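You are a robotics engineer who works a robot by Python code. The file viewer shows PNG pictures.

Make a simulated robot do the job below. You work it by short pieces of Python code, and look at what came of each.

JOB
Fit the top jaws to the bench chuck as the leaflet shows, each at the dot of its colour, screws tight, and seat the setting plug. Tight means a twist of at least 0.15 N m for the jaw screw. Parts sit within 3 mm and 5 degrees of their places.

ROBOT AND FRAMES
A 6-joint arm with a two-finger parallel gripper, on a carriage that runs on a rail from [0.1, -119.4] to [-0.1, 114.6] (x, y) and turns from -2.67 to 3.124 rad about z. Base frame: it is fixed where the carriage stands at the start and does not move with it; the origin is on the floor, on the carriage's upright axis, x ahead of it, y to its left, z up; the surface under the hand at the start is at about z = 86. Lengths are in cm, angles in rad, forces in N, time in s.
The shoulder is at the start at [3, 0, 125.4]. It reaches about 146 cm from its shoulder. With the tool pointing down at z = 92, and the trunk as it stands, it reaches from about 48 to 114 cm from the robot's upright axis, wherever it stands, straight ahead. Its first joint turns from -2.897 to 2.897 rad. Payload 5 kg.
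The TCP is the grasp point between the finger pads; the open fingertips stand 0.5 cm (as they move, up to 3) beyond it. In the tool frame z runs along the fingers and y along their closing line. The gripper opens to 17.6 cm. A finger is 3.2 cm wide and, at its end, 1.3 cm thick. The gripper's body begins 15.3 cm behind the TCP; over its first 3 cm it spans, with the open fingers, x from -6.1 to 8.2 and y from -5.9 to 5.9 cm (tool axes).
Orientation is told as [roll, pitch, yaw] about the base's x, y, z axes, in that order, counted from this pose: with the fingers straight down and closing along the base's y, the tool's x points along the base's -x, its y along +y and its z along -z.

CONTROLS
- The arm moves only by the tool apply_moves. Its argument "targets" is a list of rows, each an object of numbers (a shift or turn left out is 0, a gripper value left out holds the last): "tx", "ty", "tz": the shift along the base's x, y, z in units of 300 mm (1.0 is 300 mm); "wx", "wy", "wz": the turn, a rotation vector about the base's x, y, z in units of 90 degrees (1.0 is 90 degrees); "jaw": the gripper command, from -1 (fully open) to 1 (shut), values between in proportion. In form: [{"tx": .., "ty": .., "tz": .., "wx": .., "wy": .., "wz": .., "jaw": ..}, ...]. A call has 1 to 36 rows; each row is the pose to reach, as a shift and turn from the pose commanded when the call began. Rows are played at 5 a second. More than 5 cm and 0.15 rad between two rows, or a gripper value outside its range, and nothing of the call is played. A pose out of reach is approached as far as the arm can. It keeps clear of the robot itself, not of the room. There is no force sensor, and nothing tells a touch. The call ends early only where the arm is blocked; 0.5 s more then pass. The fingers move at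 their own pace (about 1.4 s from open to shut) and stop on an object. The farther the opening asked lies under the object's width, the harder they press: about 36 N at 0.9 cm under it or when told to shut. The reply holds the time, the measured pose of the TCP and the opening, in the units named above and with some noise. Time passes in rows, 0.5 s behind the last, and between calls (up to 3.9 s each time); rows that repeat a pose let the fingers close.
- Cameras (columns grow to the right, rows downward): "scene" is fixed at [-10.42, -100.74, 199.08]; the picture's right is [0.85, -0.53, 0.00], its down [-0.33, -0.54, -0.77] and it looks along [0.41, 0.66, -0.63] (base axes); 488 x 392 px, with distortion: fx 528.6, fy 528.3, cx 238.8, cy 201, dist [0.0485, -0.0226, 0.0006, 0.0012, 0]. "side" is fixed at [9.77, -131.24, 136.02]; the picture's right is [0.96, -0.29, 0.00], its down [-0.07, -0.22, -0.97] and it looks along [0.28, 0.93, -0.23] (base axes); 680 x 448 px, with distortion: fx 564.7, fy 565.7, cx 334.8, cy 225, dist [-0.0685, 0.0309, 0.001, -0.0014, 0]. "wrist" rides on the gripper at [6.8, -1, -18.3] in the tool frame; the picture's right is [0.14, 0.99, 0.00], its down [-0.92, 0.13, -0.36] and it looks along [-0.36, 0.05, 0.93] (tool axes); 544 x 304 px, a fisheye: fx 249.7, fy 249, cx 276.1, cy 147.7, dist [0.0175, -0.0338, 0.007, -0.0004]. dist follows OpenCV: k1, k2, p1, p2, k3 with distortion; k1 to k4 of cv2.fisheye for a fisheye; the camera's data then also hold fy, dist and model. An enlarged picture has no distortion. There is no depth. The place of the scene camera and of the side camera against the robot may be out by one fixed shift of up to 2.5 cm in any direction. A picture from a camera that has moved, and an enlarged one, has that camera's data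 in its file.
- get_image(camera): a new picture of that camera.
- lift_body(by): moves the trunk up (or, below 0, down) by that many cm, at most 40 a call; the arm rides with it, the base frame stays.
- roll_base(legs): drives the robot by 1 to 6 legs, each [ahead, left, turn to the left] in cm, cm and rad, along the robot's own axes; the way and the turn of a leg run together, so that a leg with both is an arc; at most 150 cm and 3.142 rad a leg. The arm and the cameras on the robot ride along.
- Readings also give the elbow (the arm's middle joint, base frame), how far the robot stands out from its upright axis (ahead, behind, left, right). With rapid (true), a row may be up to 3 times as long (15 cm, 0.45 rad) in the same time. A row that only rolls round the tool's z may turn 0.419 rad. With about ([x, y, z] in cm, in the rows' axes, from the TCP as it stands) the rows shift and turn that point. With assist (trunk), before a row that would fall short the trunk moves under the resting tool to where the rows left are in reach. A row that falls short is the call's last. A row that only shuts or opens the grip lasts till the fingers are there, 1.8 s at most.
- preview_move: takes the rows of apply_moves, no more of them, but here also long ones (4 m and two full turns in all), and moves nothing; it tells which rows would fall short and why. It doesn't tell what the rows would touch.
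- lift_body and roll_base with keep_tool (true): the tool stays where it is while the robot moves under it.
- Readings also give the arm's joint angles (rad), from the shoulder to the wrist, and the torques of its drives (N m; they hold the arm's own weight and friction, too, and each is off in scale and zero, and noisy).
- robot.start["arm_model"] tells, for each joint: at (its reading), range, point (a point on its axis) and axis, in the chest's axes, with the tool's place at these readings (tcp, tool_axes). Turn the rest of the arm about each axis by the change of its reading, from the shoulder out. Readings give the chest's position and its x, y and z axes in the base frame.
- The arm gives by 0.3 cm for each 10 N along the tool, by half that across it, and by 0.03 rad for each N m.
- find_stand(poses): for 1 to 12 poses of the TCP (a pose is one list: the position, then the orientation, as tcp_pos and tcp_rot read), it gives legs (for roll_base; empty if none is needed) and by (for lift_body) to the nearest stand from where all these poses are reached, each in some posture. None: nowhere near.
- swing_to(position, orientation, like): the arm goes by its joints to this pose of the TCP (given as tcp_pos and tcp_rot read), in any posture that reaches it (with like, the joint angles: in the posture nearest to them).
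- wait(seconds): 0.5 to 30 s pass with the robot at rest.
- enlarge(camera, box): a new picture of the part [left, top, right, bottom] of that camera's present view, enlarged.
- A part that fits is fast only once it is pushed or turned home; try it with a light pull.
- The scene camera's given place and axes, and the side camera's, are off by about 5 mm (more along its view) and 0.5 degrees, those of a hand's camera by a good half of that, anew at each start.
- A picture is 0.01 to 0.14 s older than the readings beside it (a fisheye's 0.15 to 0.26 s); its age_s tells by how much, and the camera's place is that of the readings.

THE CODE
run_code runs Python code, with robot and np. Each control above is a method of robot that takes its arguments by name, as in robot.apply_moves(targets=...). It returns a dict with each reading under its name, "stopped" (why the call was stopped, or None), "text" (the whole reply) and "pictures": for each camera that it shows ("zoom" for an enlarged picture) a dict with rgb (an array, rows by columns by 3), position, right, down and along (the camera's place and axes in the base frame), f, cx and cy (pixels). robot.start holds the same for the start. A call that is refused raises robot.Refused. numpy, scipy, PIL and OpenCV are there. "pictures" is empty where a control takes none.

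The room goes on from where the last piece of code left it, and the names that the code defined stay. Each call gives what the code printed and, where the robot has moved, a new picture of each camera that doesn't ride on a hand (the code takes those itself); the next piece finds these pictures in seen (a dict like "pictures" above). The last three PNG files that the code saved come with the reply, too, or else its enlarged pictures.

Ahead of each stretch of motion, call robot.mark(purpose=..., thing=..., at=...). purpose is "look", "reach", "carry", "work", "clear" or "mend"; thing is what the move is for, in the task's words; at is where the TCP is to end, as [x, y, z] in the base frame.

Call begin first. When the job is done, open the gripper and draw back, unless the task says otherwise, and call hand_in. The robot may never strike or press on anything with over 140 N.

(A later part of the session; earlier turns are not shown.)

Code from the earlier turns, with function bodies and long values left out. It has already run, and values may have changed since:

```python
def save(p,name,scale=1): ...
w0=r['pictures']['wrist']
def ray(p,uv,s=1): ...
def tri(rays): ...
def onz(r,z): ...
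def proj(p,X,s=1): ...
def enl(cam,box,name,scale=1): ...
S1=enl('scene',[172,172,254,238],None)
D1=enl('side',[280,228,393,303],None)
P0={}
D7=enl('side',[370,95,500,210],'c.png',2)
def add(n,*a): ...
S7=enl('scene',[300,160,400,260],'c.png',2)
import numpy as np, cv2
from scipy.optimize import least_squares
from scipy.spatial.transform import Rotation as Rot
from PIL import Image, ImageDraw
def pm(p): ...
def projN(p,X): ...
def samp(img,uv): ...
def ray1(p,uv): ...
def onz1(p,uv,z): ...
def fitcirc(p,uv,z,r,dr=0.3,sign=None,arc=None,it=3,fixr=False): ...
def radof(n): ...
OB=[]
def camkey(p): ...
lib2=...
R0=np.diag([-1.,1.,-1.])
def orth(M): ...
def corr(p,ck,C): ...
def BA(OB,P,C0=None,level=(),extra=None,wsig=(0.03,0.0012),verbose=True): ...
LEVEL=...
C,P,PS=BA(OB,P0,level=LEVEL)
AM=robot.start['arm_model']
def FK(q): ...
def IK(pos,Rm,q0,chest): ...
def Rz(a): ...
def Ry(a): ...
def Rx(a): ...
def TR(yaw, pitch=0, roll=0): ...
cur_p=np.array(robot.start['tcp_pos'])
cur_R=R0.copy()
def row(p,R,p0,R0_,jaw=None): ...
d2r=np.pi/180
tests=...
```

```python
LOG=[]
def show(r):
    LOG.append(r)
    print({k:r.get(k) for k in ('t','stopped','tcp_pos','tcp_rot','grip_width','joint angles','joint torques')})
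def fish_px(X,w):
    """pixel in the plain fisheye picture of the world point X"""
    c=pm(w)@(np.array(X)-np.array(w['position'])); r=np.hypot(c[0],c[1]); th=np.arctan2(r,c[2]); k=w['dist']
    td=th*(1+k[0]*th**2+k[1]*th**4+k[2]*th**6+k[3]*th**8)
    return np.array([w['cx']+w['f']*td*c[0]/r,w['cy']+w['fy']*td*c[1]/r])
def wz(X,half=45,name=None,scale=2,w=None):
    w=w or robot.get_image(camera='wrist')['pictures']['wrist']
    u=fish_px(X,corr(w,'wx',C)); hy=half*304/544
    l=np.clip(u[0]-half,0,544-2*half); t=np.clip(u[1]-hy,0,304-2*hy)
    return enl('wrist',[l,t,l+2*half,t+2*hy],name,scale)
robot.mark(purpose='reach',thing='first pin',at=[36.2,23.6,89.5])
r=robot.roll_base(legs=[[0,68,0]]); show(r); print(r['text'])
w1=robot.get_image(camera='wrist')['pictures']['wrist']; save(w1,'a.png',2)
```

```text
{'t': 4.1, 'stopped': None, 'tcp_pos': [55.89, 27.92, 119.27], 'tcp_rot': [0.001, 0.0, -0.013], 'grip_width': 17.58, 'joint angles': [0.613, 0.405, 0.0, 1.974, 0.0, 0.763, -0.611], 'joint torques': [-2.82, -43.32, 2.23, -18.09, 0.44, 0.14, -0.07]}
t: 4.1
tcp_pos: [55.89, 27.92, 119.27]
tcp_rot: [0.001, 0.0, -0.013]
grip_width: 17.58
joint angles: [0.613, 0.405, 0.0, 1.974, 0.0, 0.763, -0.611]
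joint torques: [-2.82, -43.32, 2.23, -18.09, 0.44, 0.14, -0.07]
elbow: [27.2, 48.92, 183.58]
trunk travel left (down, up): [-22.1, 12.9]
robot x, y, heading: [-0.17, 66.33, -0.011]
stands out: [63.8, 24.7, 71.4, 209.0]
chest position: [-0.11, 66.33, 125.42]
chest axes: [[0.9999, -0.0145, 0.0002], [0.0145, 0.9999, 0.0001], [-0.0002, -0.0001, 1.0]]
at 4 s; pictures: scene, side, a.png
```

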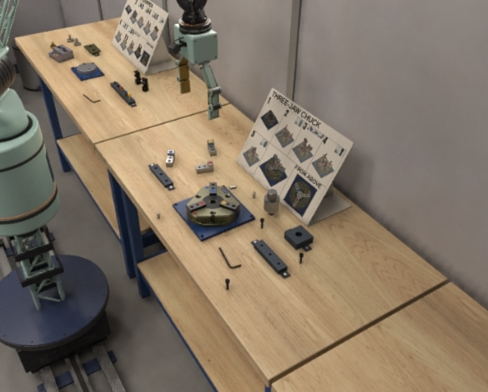

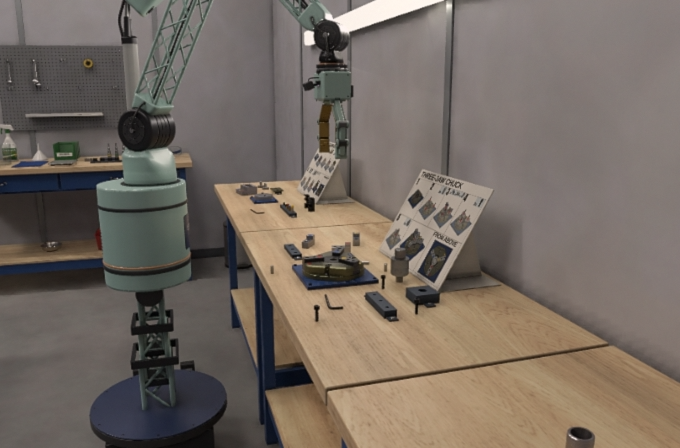

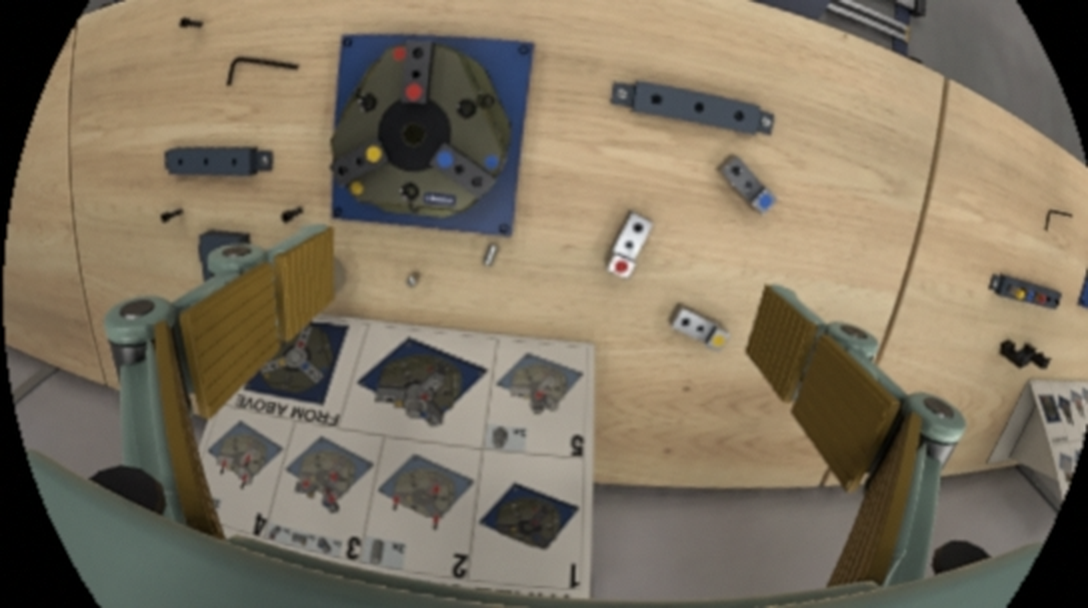

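```python
lib3=r'''
RADS={'o':0.51,'i':0.41,'d':0.70}
def radof(n):
    if n=='c': return 1.03
    if n=='blk': return 1.09
    if n[:2]=='rk': return 0.41
    if n[:2]=='pk': return 0.54
    if len(n)==2 and n[0] in 'rby': return RADS[n[1]]
    if n[0]=='J': return {'o':0.52,'i':0.43,'d':0.745}[n[2]]
    if n in('pinA','pinB'): return 0.4
    return None
def coarse(q,X,r,srch,dark):
    img=q['rgb'].astype(np.float32); st=0.025; h=srch+r*1.5
    g=np.arange(-h,h+1e-9,st); G=np.stack(np.meshgrid(g,g,indexing='ij'),-1)
    uv=projN(q,np.concatenate([G+X[:2],np.full(G.shape[:2]+(1,),X[2])],-1)).astype(np.float32)
    im=cv2.remap(img,uv[...,0],uv[...,1],cv2.INTER_LINEAR,borderMode=cv2.BORDER_REPLICATE)
    k=np.arange(-r*1.45,r*1.45+1e-9,st); rr=np.hypot(*np.meshgrid(k,k))
    K=(rr<r*.95)*(rr>r*.55)*1.0; K/=K.sum(); K2=((rr>r*1.05)&(rr<r*1.4))*1.0; K2/=K2.sum()
    if dark: f=-np.log(im.mean(2)+5)
    else: f=im.max(2)-im.min(2)
    resp=cv2.filter2D(f,-1,(K-K2).astype(np.float32)); resp[np.hypot(G[...,0],G[...,1])>srch]=-1e9
    i=np.unravel_index(resp.argmax(),resp.shape)
    return np.r_[X[:2]+G[i],X[2]]
def survey(ck,names,srch=0.3,half=45,cam='wrist',show=None,addob=True):
    out={}; todo=list(names); tiles=[]
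    w=robot.get_image(camera=cam)['pictures'][cam] if cam=='wrist' else None
    while todo:
        X=P[todo[0]]
        near=[n for n in todo if np.linalg.norm(P[n]-X)<4.5]
        Xc=np.mean([P[n] for n in near],0)
        try: p=wz(Xc,half,w=w)
        except Exception as e:
            print('skip',todo[0],e); todo.pop(0); continue
        q=corr(p,ck,C); H,W=p['rgb'].shape[:2]; first=todo[0]
        for n in list(todo):
            r=radof(n); u=projN(q,P[n]); m=q['f']*(r*1.4+srch)/((P[n]-q['position'])@q['along'])
            if not(m<u[0]<W-m and m<u[1]<H-m): 
                if n==first: todo.remove(n); print('not in view',n)
                continue
            todo.remove(n); dark=n[-1]!='d'
            X1=coarse(q,P[n],r,srch,dark)
            u2,r2,e=fitcirc(q,projN(q,X1),P[n][2],r,dr=0.22,sign=1 if dark else None)
            d=onz1(q,u2,P[n][2])-P[n]; ok=abs(r2-r)<0.035 and e<0.012
            print(n,np.round(d[:2],3),round(r2,3),round(e,3),'' if ok else 'REJECTED')
            out[n]=(p,u2)
            if ok and addob: OB.append((n,ck,p,u2,0.3))
    return out
'''
open('lib3.py','w').write(lib3); exec(lib3)
CH=['ri','ro','rd','bi','bo','bd','yi','yo','yd','c']
JW=['Jbi','Jbo','Jbd','Jri','Jro','Jrd','Jyi','Jyo','Jyd']
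RK=['rk1','rk2','rk3','pk1','pk2','pk3']
o=survey('w1',CH+JW+RK,srch=0.9)
Wl=enl('wrist',[100,165,300,304],'a.png',2)
Wp=wz([67.5,20.5,85.5],45,'b.png')
Wk=wz([45,-6,85.5],45,'c.png')
```

```text
ri [-0.578 -0.287] 0.399 0.019 REJECTED
ro [-0.16  -0.225] 0.446 0.035 REJECTED
rd [-0.018  0.333] 0.718 0.042 REJECTED
c [-0.186  0.803] 1.091 0.075 REJECTED
bi [ 0.931 -0.264] 0.439 0.023 REJECTED
bo [-0.919 -0.042] 0.503 0.033 REJECTED
bd [-0.836  0.448] 0.58 0.034 REJECTED
yi [0.038 0.034] 0.412 0.024 REJECTED
yo [-1.02  -0.155] 0.565 0.026 REJECTED
yd [ 0.972 -0.084] 0.671 0.044 REJECTED
Jbi [ 0.003 -0.553] 0.461 0.021 REJECTED
Jbo [ 0.965 -0.425] 0.524 0.029 REJECTED
Jbd [ 0.115 -0.329] 0.764 0.045 REJECTED
pk1 [0.633 0.649] 0.483 0.033 REJECTED
pk2 [0.053 0.588] 0.537 0.033 REJECTED
Jri [-0.591 -0.237] 0.41 0.026 REJECTED
Jro [ 0.064 -0.362] 0.477 0.025 REJECTED
Jrd [-0.896 -0.182] 0.825 0.072 REJECTED
Jyo [ 0.503 -0.15 ] 0.46 0.002 REJECTED
Jyi [-0.259 -0.536] 0.465 0.013 REJECTED
Jyd [-0.329 -0.357] 0.824 0.039 REJECTED
rk1 [-0.296  0.843] 0.399 0.025 REJECTED
rk2 [-0.853 -0.265] 0.425 0.032 REJECTED
rk3 [0.349 0.395] 0.388 0.024 REJECTED
pk3 [ 0.993 -0.01 ] 0.582 0.03 REJECTED
at 4 s; pictures: a.png, b.png, c.png
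```

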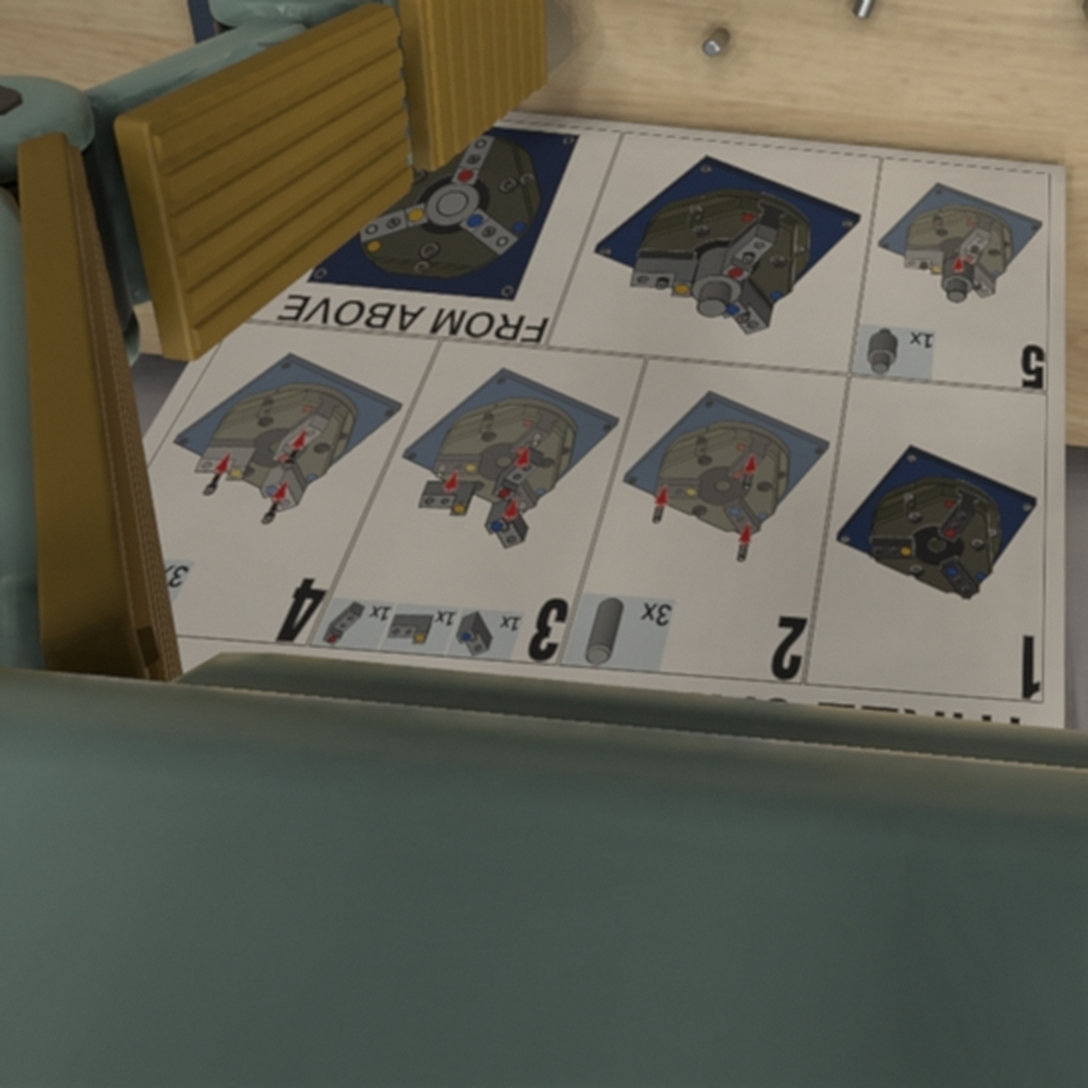

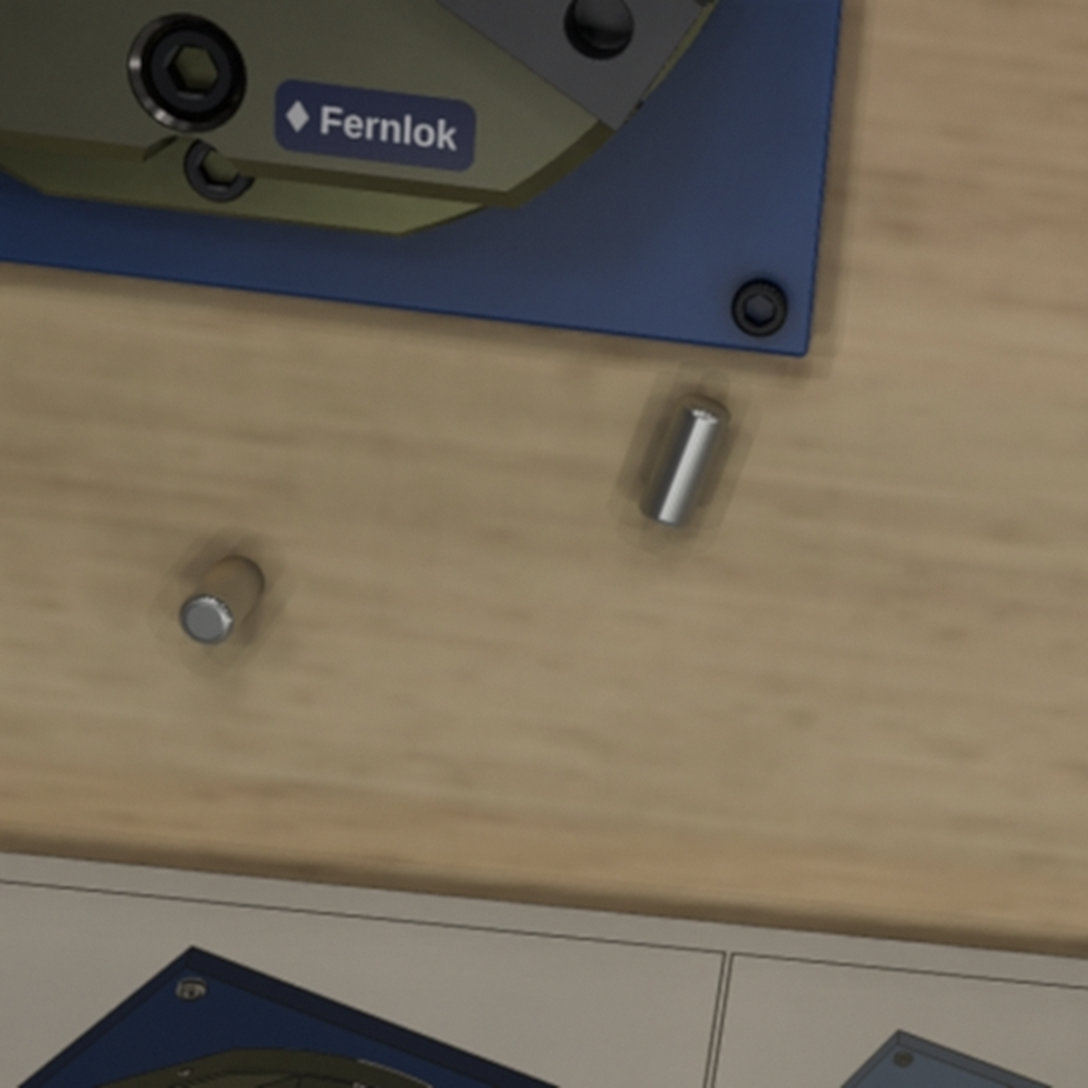

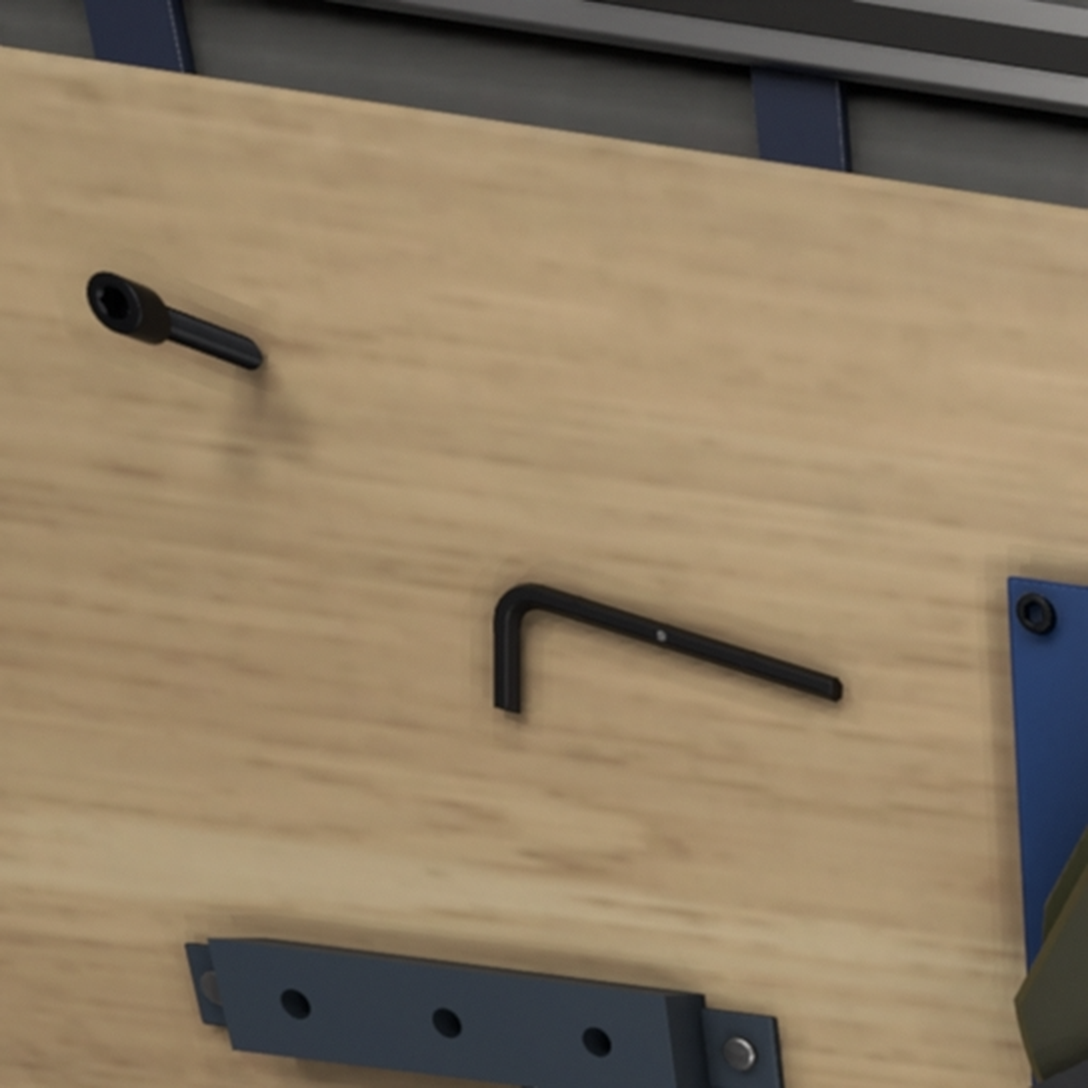

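```python
def overlay(p,ck,items,name,scale=2,crop=None):
    q=corr(p,ck,C); im=Image.fromarray(p['rgb'].astype(np.uint8)); im=im.resize((im.width*scale,im.height*scale),Image.BICUBIC); d=ImageDraw.Draw(im)
    for it in items:
        if isinstance(it,str): X=P[it]; r=radof(it) or 0.1; it=(X,r)
        if isinstance(it,tuple):
            X,r=it[:2]; th=np.linspace(0,2*np.pi,25); pts=np.array(X)+r*np.stack([np.cos(th),np.sin(th),0*th],1)
            for u in (projN(q,pts)+.5)*scale-.5: d.ellipse([u[0]-1,u[1]-1,u[0]+1,u[1]+1],fill=(0,255,0))
        else:
            u=(projN(q,np.array(it))+.5)*scale-.5; d.line([tuple(a) for a in u],fill=(255,0,255),width=1)
    if crop: im=im.crop(crop)
    im.save(name)
from PIL import ImageDraw
Wc=wz(P['c'],50); overlay(Wc,'w1',CH+['pl_s1','pl_s2','pl_s3'],'a.png')
Wj=wz([62,46,87],55); overlay(Wj,'w1',JW+RK,'b.png')
```

```text
at 4 s; pictures: a.png, b.png
```

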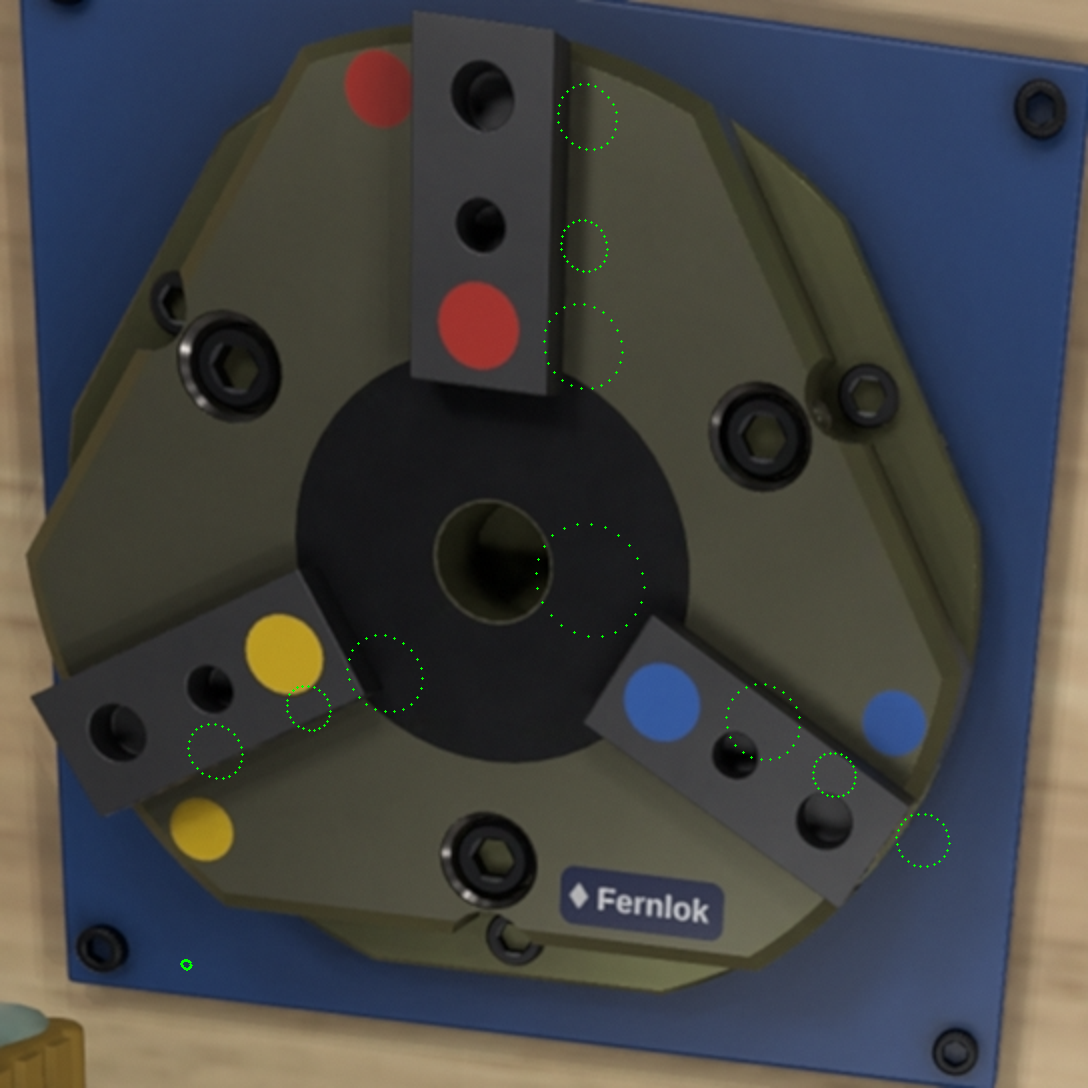

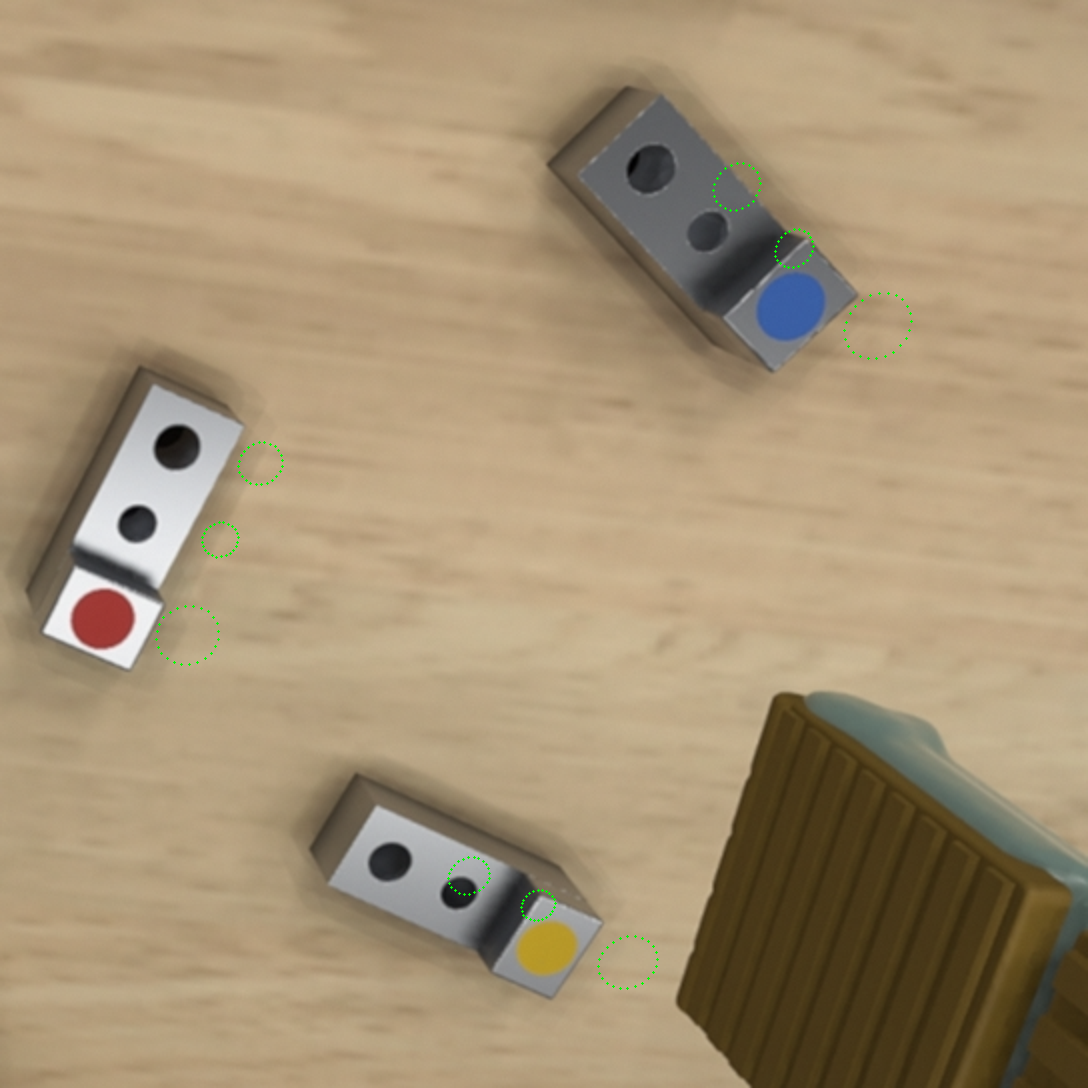

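```python
C['w1']=np.array([0.2,1.9,0,0,0,0.])
o=survey('w1',CH+JW+RK,srch=0.5)
exec(lib2.replace("for k in wk: sig[k]=np.array([wsig[0]]*3+[wsig[1]]*3)","for k in wk: sig[k]=np.array(WS.get(k,[wsig[0]]*3+[wsig[1]]*3))"))
WS={'w0':[0.5,1.0,0.05,0.003,0.003,0.006]}
C,P,PS=BA(OB,P,C,level=LEVEL)
for n in ['ro','bo','yo','c','pinA','pinA_b','pinB','Jbd','s3']: print(n,P[n],PS[n])
```

```text
ri [0.079 0.059] 0.436 0.002 
ro [0.084 0.073] 0.545 0.004 REJECTED
rd [0.074 0.016] 0.72 0.002 
c [0.075 0.046] 1.064 0.002 
bi [ 0.049 -0.025] 0.444 0.004 
bo [ 0.042 -0.042] 0.552 0.003 REJECTED
bd [ 0.053 -0.047] 0.718 0.002 
yi [0.05  0.036] 0.434 0.004 
yo [0.05  0.047] 0.538 0.003 
yd [ 0.052 -0.004] 0.721 0.002 
Jbi [ 0.064 -0.188] 0.453 0.005 
Jbo [ 0.045 -0.161] 0.538 0.005 
Jbd [ 0.01  -0.213] 0.764 0.002 
pk1 [ 0.036 -0.154] 0.569 0.002 
pk2 [ 0.037 -0.134] 0.569 0.001 
Jri [ 0.048 -0.162] 0.468 0.002 REJECTED
Jro [ 0.046 -0.152] 0.551 0.004 
Jrd [ 0.036 -0.197] 0.757 0.001 
Jyi [ 0.092 -0.221] 0.46 0.002 
Jyo [ 0.056 -0.213] 0.549 0.003 
Jyd [ 0.018 -0.278] 0.756 0.002 
rk1 [0.049 0.138] 0.426 0.004 
rk2 [0.053 0.174] 0.426 0.004 
rk3 [0.052 0.213] 0.425 0.004 
pk3 [ 0.05  -0.113] 0.57 0.002 
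shift [ 0.042 -1.463  0.467] +- [0.627 0.923 0.493]
scene [ 0.093  0.057 -0.074  0.001 -0.003  0.002] +- [0.358 0.358 0.401 0.001 0.002 0.002]
side [-0.088 -0.211  0.126 -0.004  0.005 -0.   ] +- [0.357 0.376 0.391 0.001 0.003 0.001]
mount [ 0.246  0.025  0.244  0.001  0.002 -0.   ] +- [0.261 0.236 0.294 0.002 0.002 0.003]
w0 [-0.019 -0.225  0.025  0.    -0.001 -0.001] +- [0.196 0.399 0.044 0.002 0.001 0.001]
w1 [ 0.001  0.004 -0.011  0.     0.    -0.   ] +- [0.03  0.03  0.029 0.001 0.001 0.001]
scene n 43 rms 0.3 []
side n 43 rms 0.53 [('Jyi', [2.9, 0.2])]
w0 n 22 rms 0.39 []
w1 n 22 rms 0.35 []
ro [44.932 14.561 92.223] [0.255 0.268 0.373]
bo [56.344 21.174 92.223] [0.257 0.265 0.373]
yo [56.347  7.992 92.221] [0.259 0.278 0.373]
c [52.549 14.574 91.035] [0.255 0.267 0.378]
pinA [36.164 21.642 88.453] [0.266 0.274 0.39 ]
pinA_b [36.16  21.641 86.158] [0.267 0.28  0.4  ]
pinB [68.363 14.371 88.45 ] [0.284 0.282 0.39 ]
Jbd [54.615 49.815 89.525] [0.268 0.312 0.385]
s3 [ 63.248 -18.688  89.894] [0.293 0.368 0.384]
at 4 s; pictures: 091_zoom.png, 092_zoom.png, 093_zoom.png
```

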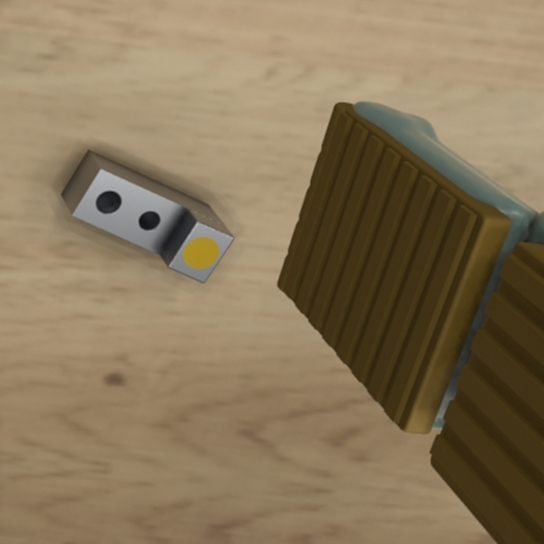

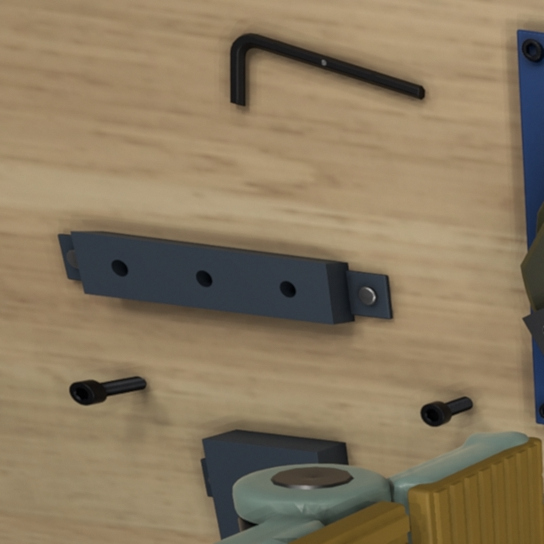

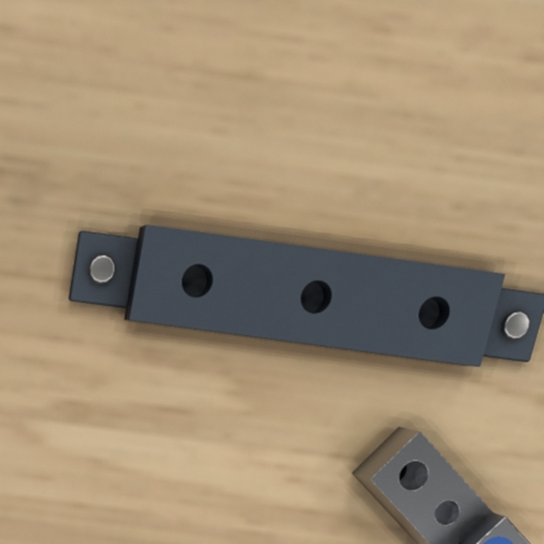

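```python
exec(lib3.replace("{'o':0.51,'i':0.41,'d':0.70}","{'o':0.52,'i':0.42,'d':0.70}").replace("<0.035","<0.045"))
OB=[o for o in OB if o[1]!='w1']; o=survey('w1',CH+JW+RK,srch=0.3)
def fz(cam,X,name=None,zoom=6,scale=2):
    K={'scene':(528.6,528.3,238.8,201,[0.0485,-0.0226,0.0006,0.0012,0],488,392),'side':(564.7,565.7,334.8,225,[-0.0685,0.0309,0.001,-0.0014,0],680,448)}[cam]
    q=corr(S1 if cam=='scene' else D1,cam,C); c=pm(q)@(np.array(X)-q['position'])
    u=cv2.projectPoints(c[None],np.zeros(3),np.zeros(3),np.array([[K[0],0,K[2]],[0,K[1],K[3]],[0,0,1.]]),np.array(K[4]))[0].ravel()
    hx,hy=K[5]/2/zoom,K[6]/2/zoom
    l=np.clip(u[0]-hx,0,K[5]-2*hx); t=np.clip(u[1]-hy,0,K[6]-2*hy)
    return enl(cam,[l,t,l+2*hx,t+2*hy],name,scale)
T1=np.array(LOG[-1]['tcp_pos'])
G1s=fz('scene',T1+[0,0,4]); G1d=fz('side',T1+[0,0,4])
GL=enl('wrist',[120,105,200,185],None); GR=enl('wrist',[350,130,430,210],None)
def cat(ps,name,scale=2):
    ims=[Image.fromarray(p['rgb'].astype(np.uint8)) for p in ps]; ims=[i.resize((int(i.width*scale),int(i.height*scale)),Image.LANCZOS) for i in ims]
    o=Image.new('RGB',(sum(i.width for i in ims),max(i.height for i in ims))); x=0
    for i in ims: o.paste(i,(x,0)); x+=i.width
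    o.save(name)
save(G1s,'a.png',2); save(G1d,'b.png',2); cat([GL,GR],'c.png',1.5); print(GL['rgb'].shape)
```

```text
ri [-0.006 -0.01 ] 0.426 0.003 
ro [0.002 0.014] 0.534 0.004 
rd [-0.006 -0.019] 0.703 0.001 
c [-0.012 -0.016] 1.038 0.003 
bi [0.    0.007] 0.433 0.004 
bo [-0.006  0.012] 0.538 0.003 
bd [ 0.003 -0.003] 0.702 0.002 
yi [-0.003  0.002] 0.423 0.002 
yo [-0.004  0.001] 0.525 0.003 
yd [ 0.002 -0.01 ] 0.706 0.001 
Jbi [0.015 0.006] 0.441 0.006 
Jbo [0.006 0.007] 0.523 0.004 
Jbd [-0.004  0.009] 0.742 0.002 
pk1 [-0.001  0.008] 0.555 0.002 
pk2 [-0.003  0.006] 0.556 0.002 
Jri [0.004 0.006] 0.456 0.003 
Jro [0.002 0.004] 0.536 0.002 
Jrd [-0.001  0.003] 0.737 0.002 
Jyo [0.001 0.004] 0.533 0.002 
Jyi [ 0.009 -0.003] 0.446 0.002 
Jyd [0.006 0.016] 0.736 0.002 
rk1 [0.005 0.009] 0.415 0.003 
rk2 [0.008 0.002] 0.416 0.005 
rk3 [0.01  0.004] 0.418 0.004 
pk3 [0.003 0.003] 0.556 0.002 
(544, 544, 3)
at 4 s; pictures: a.png, b.png, c.png
```

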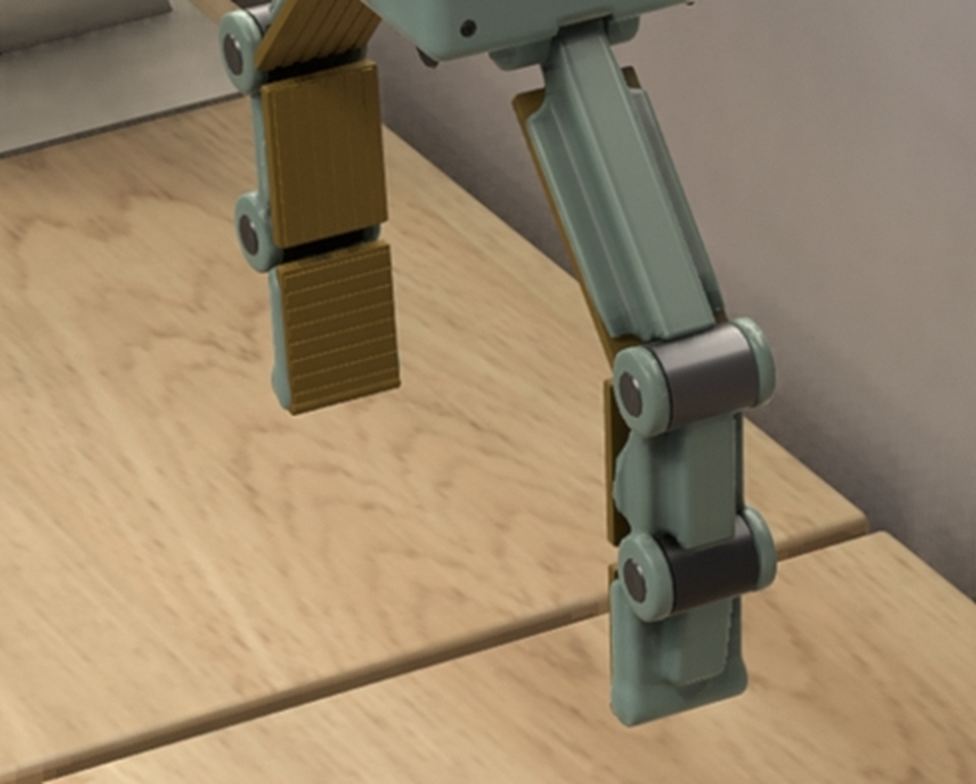

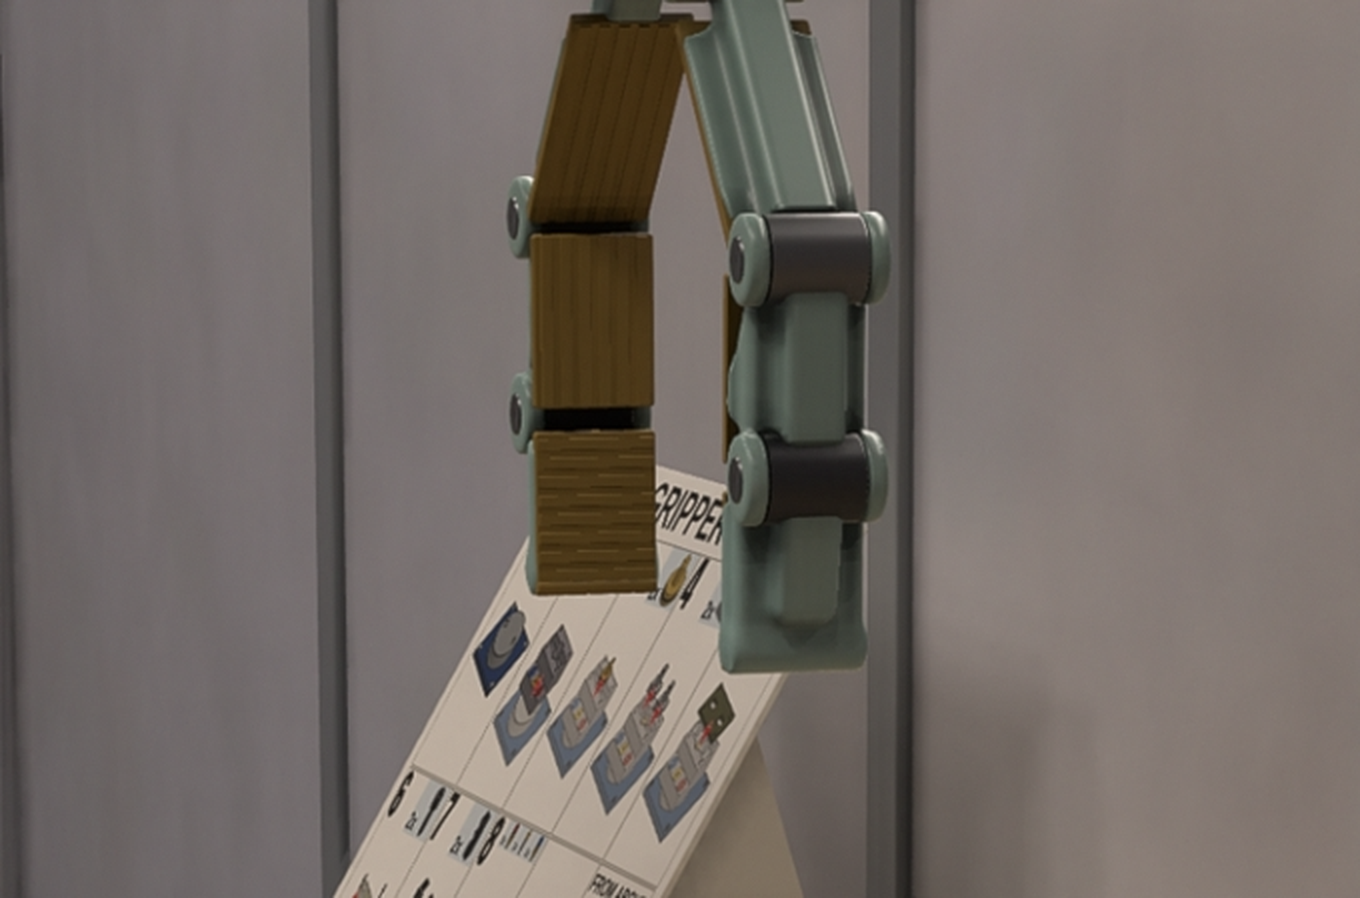

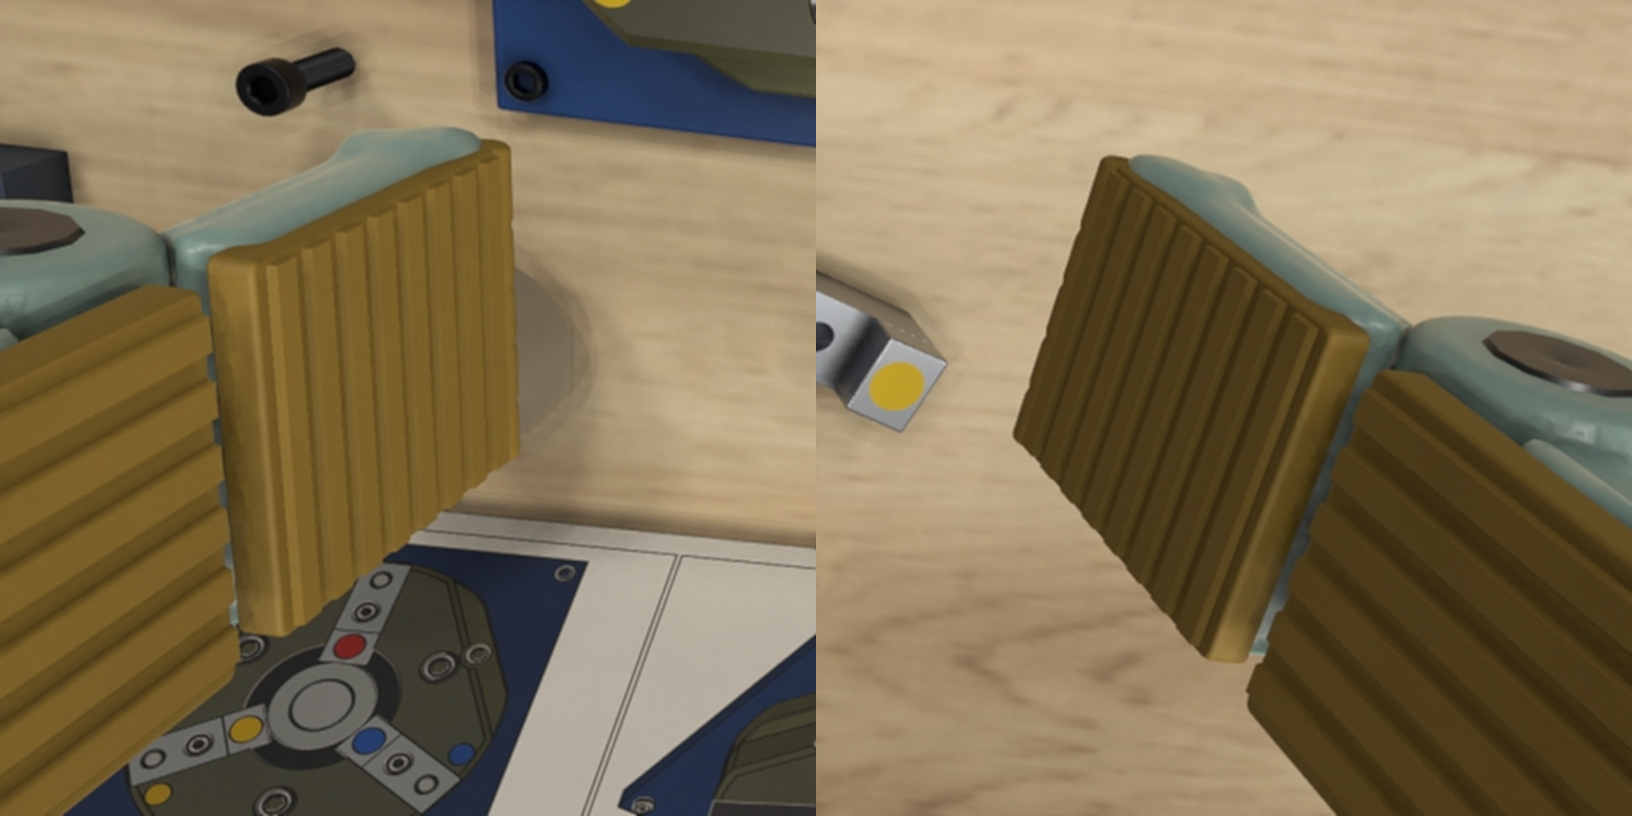

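```python
lib4=r'''
ST={}   # station -> (tcp pos, tool R, width)
def rotm(rpy): return Rot.from_euler('xyz',rpy).as_matrix()@R0
def tool(ck,C):
    T,R,w=ST[ck]; y=C.get(ck,np.zeros(6))
    return T+y[:3],Rot.from_rotvec(y[3:]).as_matrix()@R
def corr(p,ck,C):
    q=dict(p); M=orth(pm(p)); pos=np.array(p['position'],float)
    if ck in('scene','side'):
        x=C[ck]; pos=pos+C['shift']+x[:3]; M=Rot.from_rotvec(x[3:]).as_matrix()@M
    else:
        if ck in C and ck in ST:
            y=C[ck]; T=ST[ck][0]; dR=Rot.from_rotvec(y[3:]).as_matrix(); pos=T+y[:3]+dR@(pos-T); M=M@dR.T
        x=C['mount']; pos=pos+M.T@x[:3]; M=Rot.from_rotvec(x[3:]).as_matrix()@M
    q['position']=pos; q['right'],q['down'],q['along']=M
    return q
def gfeat(f,w,g,tip):
    kind,sy=f[0],f[1]
    if kind=='pad': return np.array([f[2]*g[0],sy*(w/2+g[5]),tip])
    return np.array([g[1]*(f[2] if len(f)>2 else 1),sy*(w/2+g[2]),tip-(g[3] if kind=='h1' else g[4])])
def BA(OB,P,C0,level=(),GO=(),verbose=True,wsig=(0.03,0.001),extra=None):
    names=sorted({o[0] for o in OB}); wk=sorted(({o[1] for o in OB}|{o[0] for o in GO})-{'scene','side'}); gk=sorted({o[0] for o in GO})
    keys=[('shift',3),('scene',6),('side',6),('mount',6),('g',6)]+[(k,6) for k in wk]+[('tip'+k,2) for k in gk]
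    sig={'shift':np.ones(3)*1.5,'scene':np.array([.5,.5,.5,.007,.007,.007]),'side':np.array([.5,.5,.5,.007,.007,.007]),'mount':np.array([.25,.25,.3,.004,.004,.004]),'g':np.array([.05,1,1,1,1,.05])}
    mu={k:np.zeros(n) for k,n in keys}; mu['g']=np.array([1.58,2.0,1.2,5,10,0.])
    for k in wk: sig[k]=np.array(WS.get(k,[wsig[0]]*3+[wsig[1]]*3))
    for k in gk:
        op=ST[k][2]>17.4; mu['tip'+k]=np.array([0.5 if op else 2.8,0]); sig['tip'+k]=np.array([0.06,0.03] if op else [1.,0.15])
    x0=np.concatenate([C0.get(k,mu[k]) for k,n in keys]+[P[n] for n in names])
    idx={n:i for i,n in enumerate(names)}; grp={}
    for j,o in enumerate(OB): grp.setdefault(o[1],[]).append(j)
    nm=lambda p,uv:[(uv[0]-p['cx'])/p['f'],(uv[1]-p['cy'])/p['f']]
    lite=lambda p:{k:v for k,v in p.items() if k!='rgb'}
    G={ck:(lite(OB[js[0]][2]),np.array([idx[OB[j][0]] for j in js]),np.array([nm(OB[j][2],OB[j][3]) for j in js]),np.array([OB[j][2]['f']/OB[j][4] for j in js]),js) for ck,js in grp.items()}
    def un(x):
        C={};i=0
        for k,n in keys: C[k]=x[i:i+n]; i+=n
        return C,x[i:].reshape(-1,3)
    def res(x):
        C,X=un(x); r=[]; Q={}
        for ck,(p,ii,m,w,js) in G.items():
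            q=Q[ck]=corr(p,ck,C); c=(X[ii]-q['position'])@pm(q).T
            r.append(((c[:,:2]/c[:,2:]-m)*w[:,None]).ravel())
        TT={k:tool(k,C) for k in gk}
        for st,ck,p,f,uv,sg in GO:
            q=Q[ck] if ck in Q else corr(p,ck,C); T,R=TT[st]; t=C['tip'+st]
            c=pm(q)@(T+R@gfeat(f,ST[st][2]+t[1],C['g'],t[0])-q['position']); r.append((c[:2]/c[2]-nm(p,uv))*p['f']/sg)
        for k,n in keys: r.append((C[k]-mu[k])/sig[k])
        for g,s in level:
            z=np.array([X[idx[n],2] for n in g if n in idx]); r.append((z-z.mean())/s)
        r.append(((X-X0)/5).ravel())
        if extra: r.append(np.asarray(extra(C,{n:X[i] for n,i in idx.items()})))
        return np.concatenate(r)
    X0=un(x0)[1].copy()
    s=least_squares(res,x0,loss='soft_l1',f_scale=2.5,x_scale='jac',max_nfev=25)
    C,X=un(s.x); cov=np.linalg.pinv(s.jac.T@s.jac); Cs,Xs=un(np.sqrt(np.abs(np.diag(cov))))
    if verbose:
        for k,n in keys: print(k,np.array2string(C[k],precision=4),'+-',np.array2string(Cs[k],precision=4))
        i=0
        for ck,(p,ii,m,w,js) in G.items():
            rr=s.fun[i:i+2*len(js)].reshape(-1,2); i+=2*len(js)
            print(ck,'n',len(js),'rms',np.round(np.sqrt((rr**2).mean()),2),[(OB[j][0],np.round(e,1).tolist()) for j,e in zip(js,rr) if np.abs(e).max()>2.5])
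        rr=s.fun[i:i+2*len(GO)].reshape(-1,2)
        if len(GO): print('grip rms',np.sqrt((rr**2).mean()).round(2),[(o[0],o[1],o[3],e.round(1).tolist()) for o,e in zip(GO,rr) if np.abs(e).max()>2])
    Cn=dict(C0); Cn.update({k:v.copy() for k,v in C.items()}); Pn=dict(P); Pn.update({n:X[i].copy() for n,i in idx.items()})
    return Cn,Pn,{n:Xs[i] for n,i in idx.items()}
def station(ck,r):
    ST[ck]=(np.array(r['tcp_pos'],float),rotm(r['tcp_rot']),r['grip_width'])
'''
open('lib4.py','w').write(lib4); exec(lib4)
station('w0',robot.start); station('w1',LOG[-1])
GO=[]
def gadd(st,ck,p,s,items,sg=0.6):
    for f,uv in items: GO.append((st,ck,p,f,(np.array(uv)+.5)/s-.5,sg*(1.7 if f[0]=='pad' else 1)))
gadd('w0','side',D7,2,[(('h2',1),(420,321)),(('h1',1),(417,516)),(('pad',1,1),(443,697)),(('pad',1,-1),(555,692)),(('h2',-1),(816,391)),(('h1',-1),(801,624))])
gadd('w0','scene',S7,2,[(('h2',1),(155,75)),(('h1',1),(143,216)),(('pad',1,1),(172,359)),(('pad',1,-1),(255,326)),(('h2',-1),(665,495)),(('h1',-1),(631,633))])
gadd('w1','scene',G1s,2,[(('h2',1),(233,53)),(('h1',1),(249,235)),(('pad',1,1),(294,414)),(('pad',1,-1),(400,386)),(('h2',-1),(630,394)),(('h1',-1),(634,579))])
gadd('w1','side',G1d,2,[(('h2',1),(514,218)),(('h1',1),(517,414)),(('pad',1,1),(539,595)),(('pad',1,-1),(657,593)),(('h2',-1),(737,260)),(('h1',-1),(736,479))])
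gadd('w1','w1',GL,1.5,[(('pad',-1,1),(510,144)),(('pad',-1,-1),(520,453))],sg=1.5)
gadd('w1','w1',GR,1.5,[(('pad',1,1),(1103-816,158)),(('pad',1,-1),(1013-816,436))],sg=1.5)
C,P,PS=BA(OB,P,C,level=LEVEL,GO=GO)
for n in ['ro','bo','yo','c','pinA','pinA_b','pinB','Jbd','s3']: print(n,P[n],PS[n])
for k,w in (('w0',w0),('w1',w1)):
    T,R,_=ST[k]; print(R.T@(w['position']-T), (pm(w)@R).round(4))
```

```text
shift [ 0.3584 -0.8153 -0.0339] +- [0.4628 0.7116 0.4187]
scene [ 0.1944 -0.0245 -0.279   0.0005 -0.0011  0.002 ] +- [0.3556 0.3494 0.3884 0.0006 0.0012 0.001 ]
side [-0.1536 -0.0641  0.275  -0.004   0.0068 -0.    ] +- [0.3534 0.3615 0.3795 0.0005 0.0014 0.0006]
mount [ 0.246  -0.1846  0.4852 -0.0005  0.0004  0.0005] +- [0.0286 0.0362 0.0967 0.0012 0.001  0.0009]
g [1.5749 1.7461 1.8372 4.5059 9.4935 0.0477] +- [0.0158 0.0267 0.0536 0.0328 0.0474 0.0401]
w0 [-0.0587  0.1825  0.0365  0.0006 -0.0027 -0.0001] +- [0.0963 0.2937 0.0421 0.0009 0.0011 0.001 ]
w1 [ 0.0004  0.     -0.0127 -0.0007  0.0006 -0.0001] +- [0.0299 0.03   0.0287 0.0008 0.0009 0.001 ]
tipw0 [0.4375 0.022 ] +- [0.0502 0.0287]
tipw1 [ 0.5399 -0.013 ] +- [0.049  0.0276]
scene n 43 rms 0.35 []
side n 43 rms 0.51 [('Jbi', [2.5, -0.3])]
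w0 n 22 rms 0.52 []
w1 n 25 rms 0.34 []
grip rms 1.03 [('w0', 'side', ('h2', -1), [-2.1, -0.4]), ('w0', 'side', ('h1', -1), [2.0, 0.3]), ('w0', 'scene', ('h2', 1), [2.0, 2.4]), ('w0', 'scene', ('h1', 1), [0.5, -2.0])]
ro [44.796 14.648 92.155] [0.066 0.072 0.139]
bo [56.134 21.244 92.156] [0.044 0.049 0.139]
yo [56.153  8.123 92.155] [0.053 0.095 0.139]
c [52.358 14.65  90.986] [0.049 0.07  0.145]
pinA [36.068 21.669 88.399] [0.098 0.088 0.16 ]
pinA_b [36.062 21.691 86.119] [0.1   0.103 0.17 ]
pinB [68.103 14.503 88.396] [0.088 0.1   0.16 ]
Jbd [54.381 49.731 89.482] [0.05  0.11  0.151]
s3 [ 63.05  -18.414  89.833] [0.097 0.216 0.153]
[  6.959  -0.937 -18.31 ] [[ 0.14   0.99   0.001]
 [-0.923  0.131 -0.363]
 [-0.359  0.05   0.932]]
[  6.857  -1.031 -18.221] [[ 0.138  0.991  0.001]
 [-0.923  0.129 -0.362]
 [-0.359  0.049  0.932]]
at 4 s; pictures: none, as the robot has not moved
```

```python
r=robot.lift_body(by=-18); show(r); print(r['text'])
station('w2',r)
w2=robot.get_image(camera='wrist')['pictures']['wrist']; save(w2,'a.png',2)
T,R,_=ST['w2']; print(R.T@(w2['position']-T), (pm(w2)@R).round(4))
o=survey('w2',CH+['Jri','Jro','Jrd','pk3','pk2'],srch=0.5)
```

```text
{'t': 6.8, 'stopped': None, 'tcp_pos': [55.99, 27.97, 101.27], 'tcp_rot': [0.001, 0.0, -0.013], 'grip_width': 17.58, 'joint angles': [0.613, 0.405, 0.0, 1.974, 0.0, 0.764, -0.613], 'joint torques': [-2.92, -43.91, 1.15, -16.91, 0.42, -0.05, 0.34]}
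t: 6.8
tcp_pos: [55.99, 27.97, 101.27]
tcp_rot: [0.001, 0.0, -0.013]
grip_width: 17.58
joint angles: [0.613, 0.405, 0.0, 1.974, 0.0, 0.764, -0.613]
joint torques: [-2.92, -43.91, 1.15, -16.91, 0.42, -0.05, 0.34]
elbow: [26.86, 48.7, 165.26]
trunk travel left (down, up): [-4.1, 30.9]
robot x, y, heading: [-0.17, 66.36, -0.011]
stands out: [63.8, 24.7, 71.4, 209.0]
chest position: [-0.08, 66.42, 107.4]
chest axes: [[0.9999, -0.0145, -0.0001], [0.0145, 0.9999, 0.0001], [0.0001, -0.0001, 1.0]]
[  6.888  -0.961 -18.251] [[ 0.137  0.991  0.001]
 [-0.923  0.128 -0.363]
 [-0.36   0.049  0.932]]
ri [0.134 0.153] 0.423 0.002 
ro [0.142 0.157] 0.528 0.003 
rd [0.128 0.143] 0.695 0.001 
bi [0.091 0.107] 0.43 0.003 
bo [0.085 0.096] 0.533 0.002 
bd [0.097 0.108] 0.692 0.002 
yi [0.094 0.167] 0.416 0.004 
yo [0.087 0.175] 0.516 0.003 
yd [0.101 0.154] 0.698 0.002 
c [-0.16   0.323] 0.962 0.059 REJECTED
Jri [0.094 0.032] 0.457 0.001 
Jro [0.105 0.035] 0.541 0.002 
Jrd [0.09  0.032] 0.734 0.001 
pk3 [0.158 0.051] 0.553 0.001 
pk2 [0.16  0.028] 0.553 0.001
at 7 s; pictures: scene, side, a.png
```

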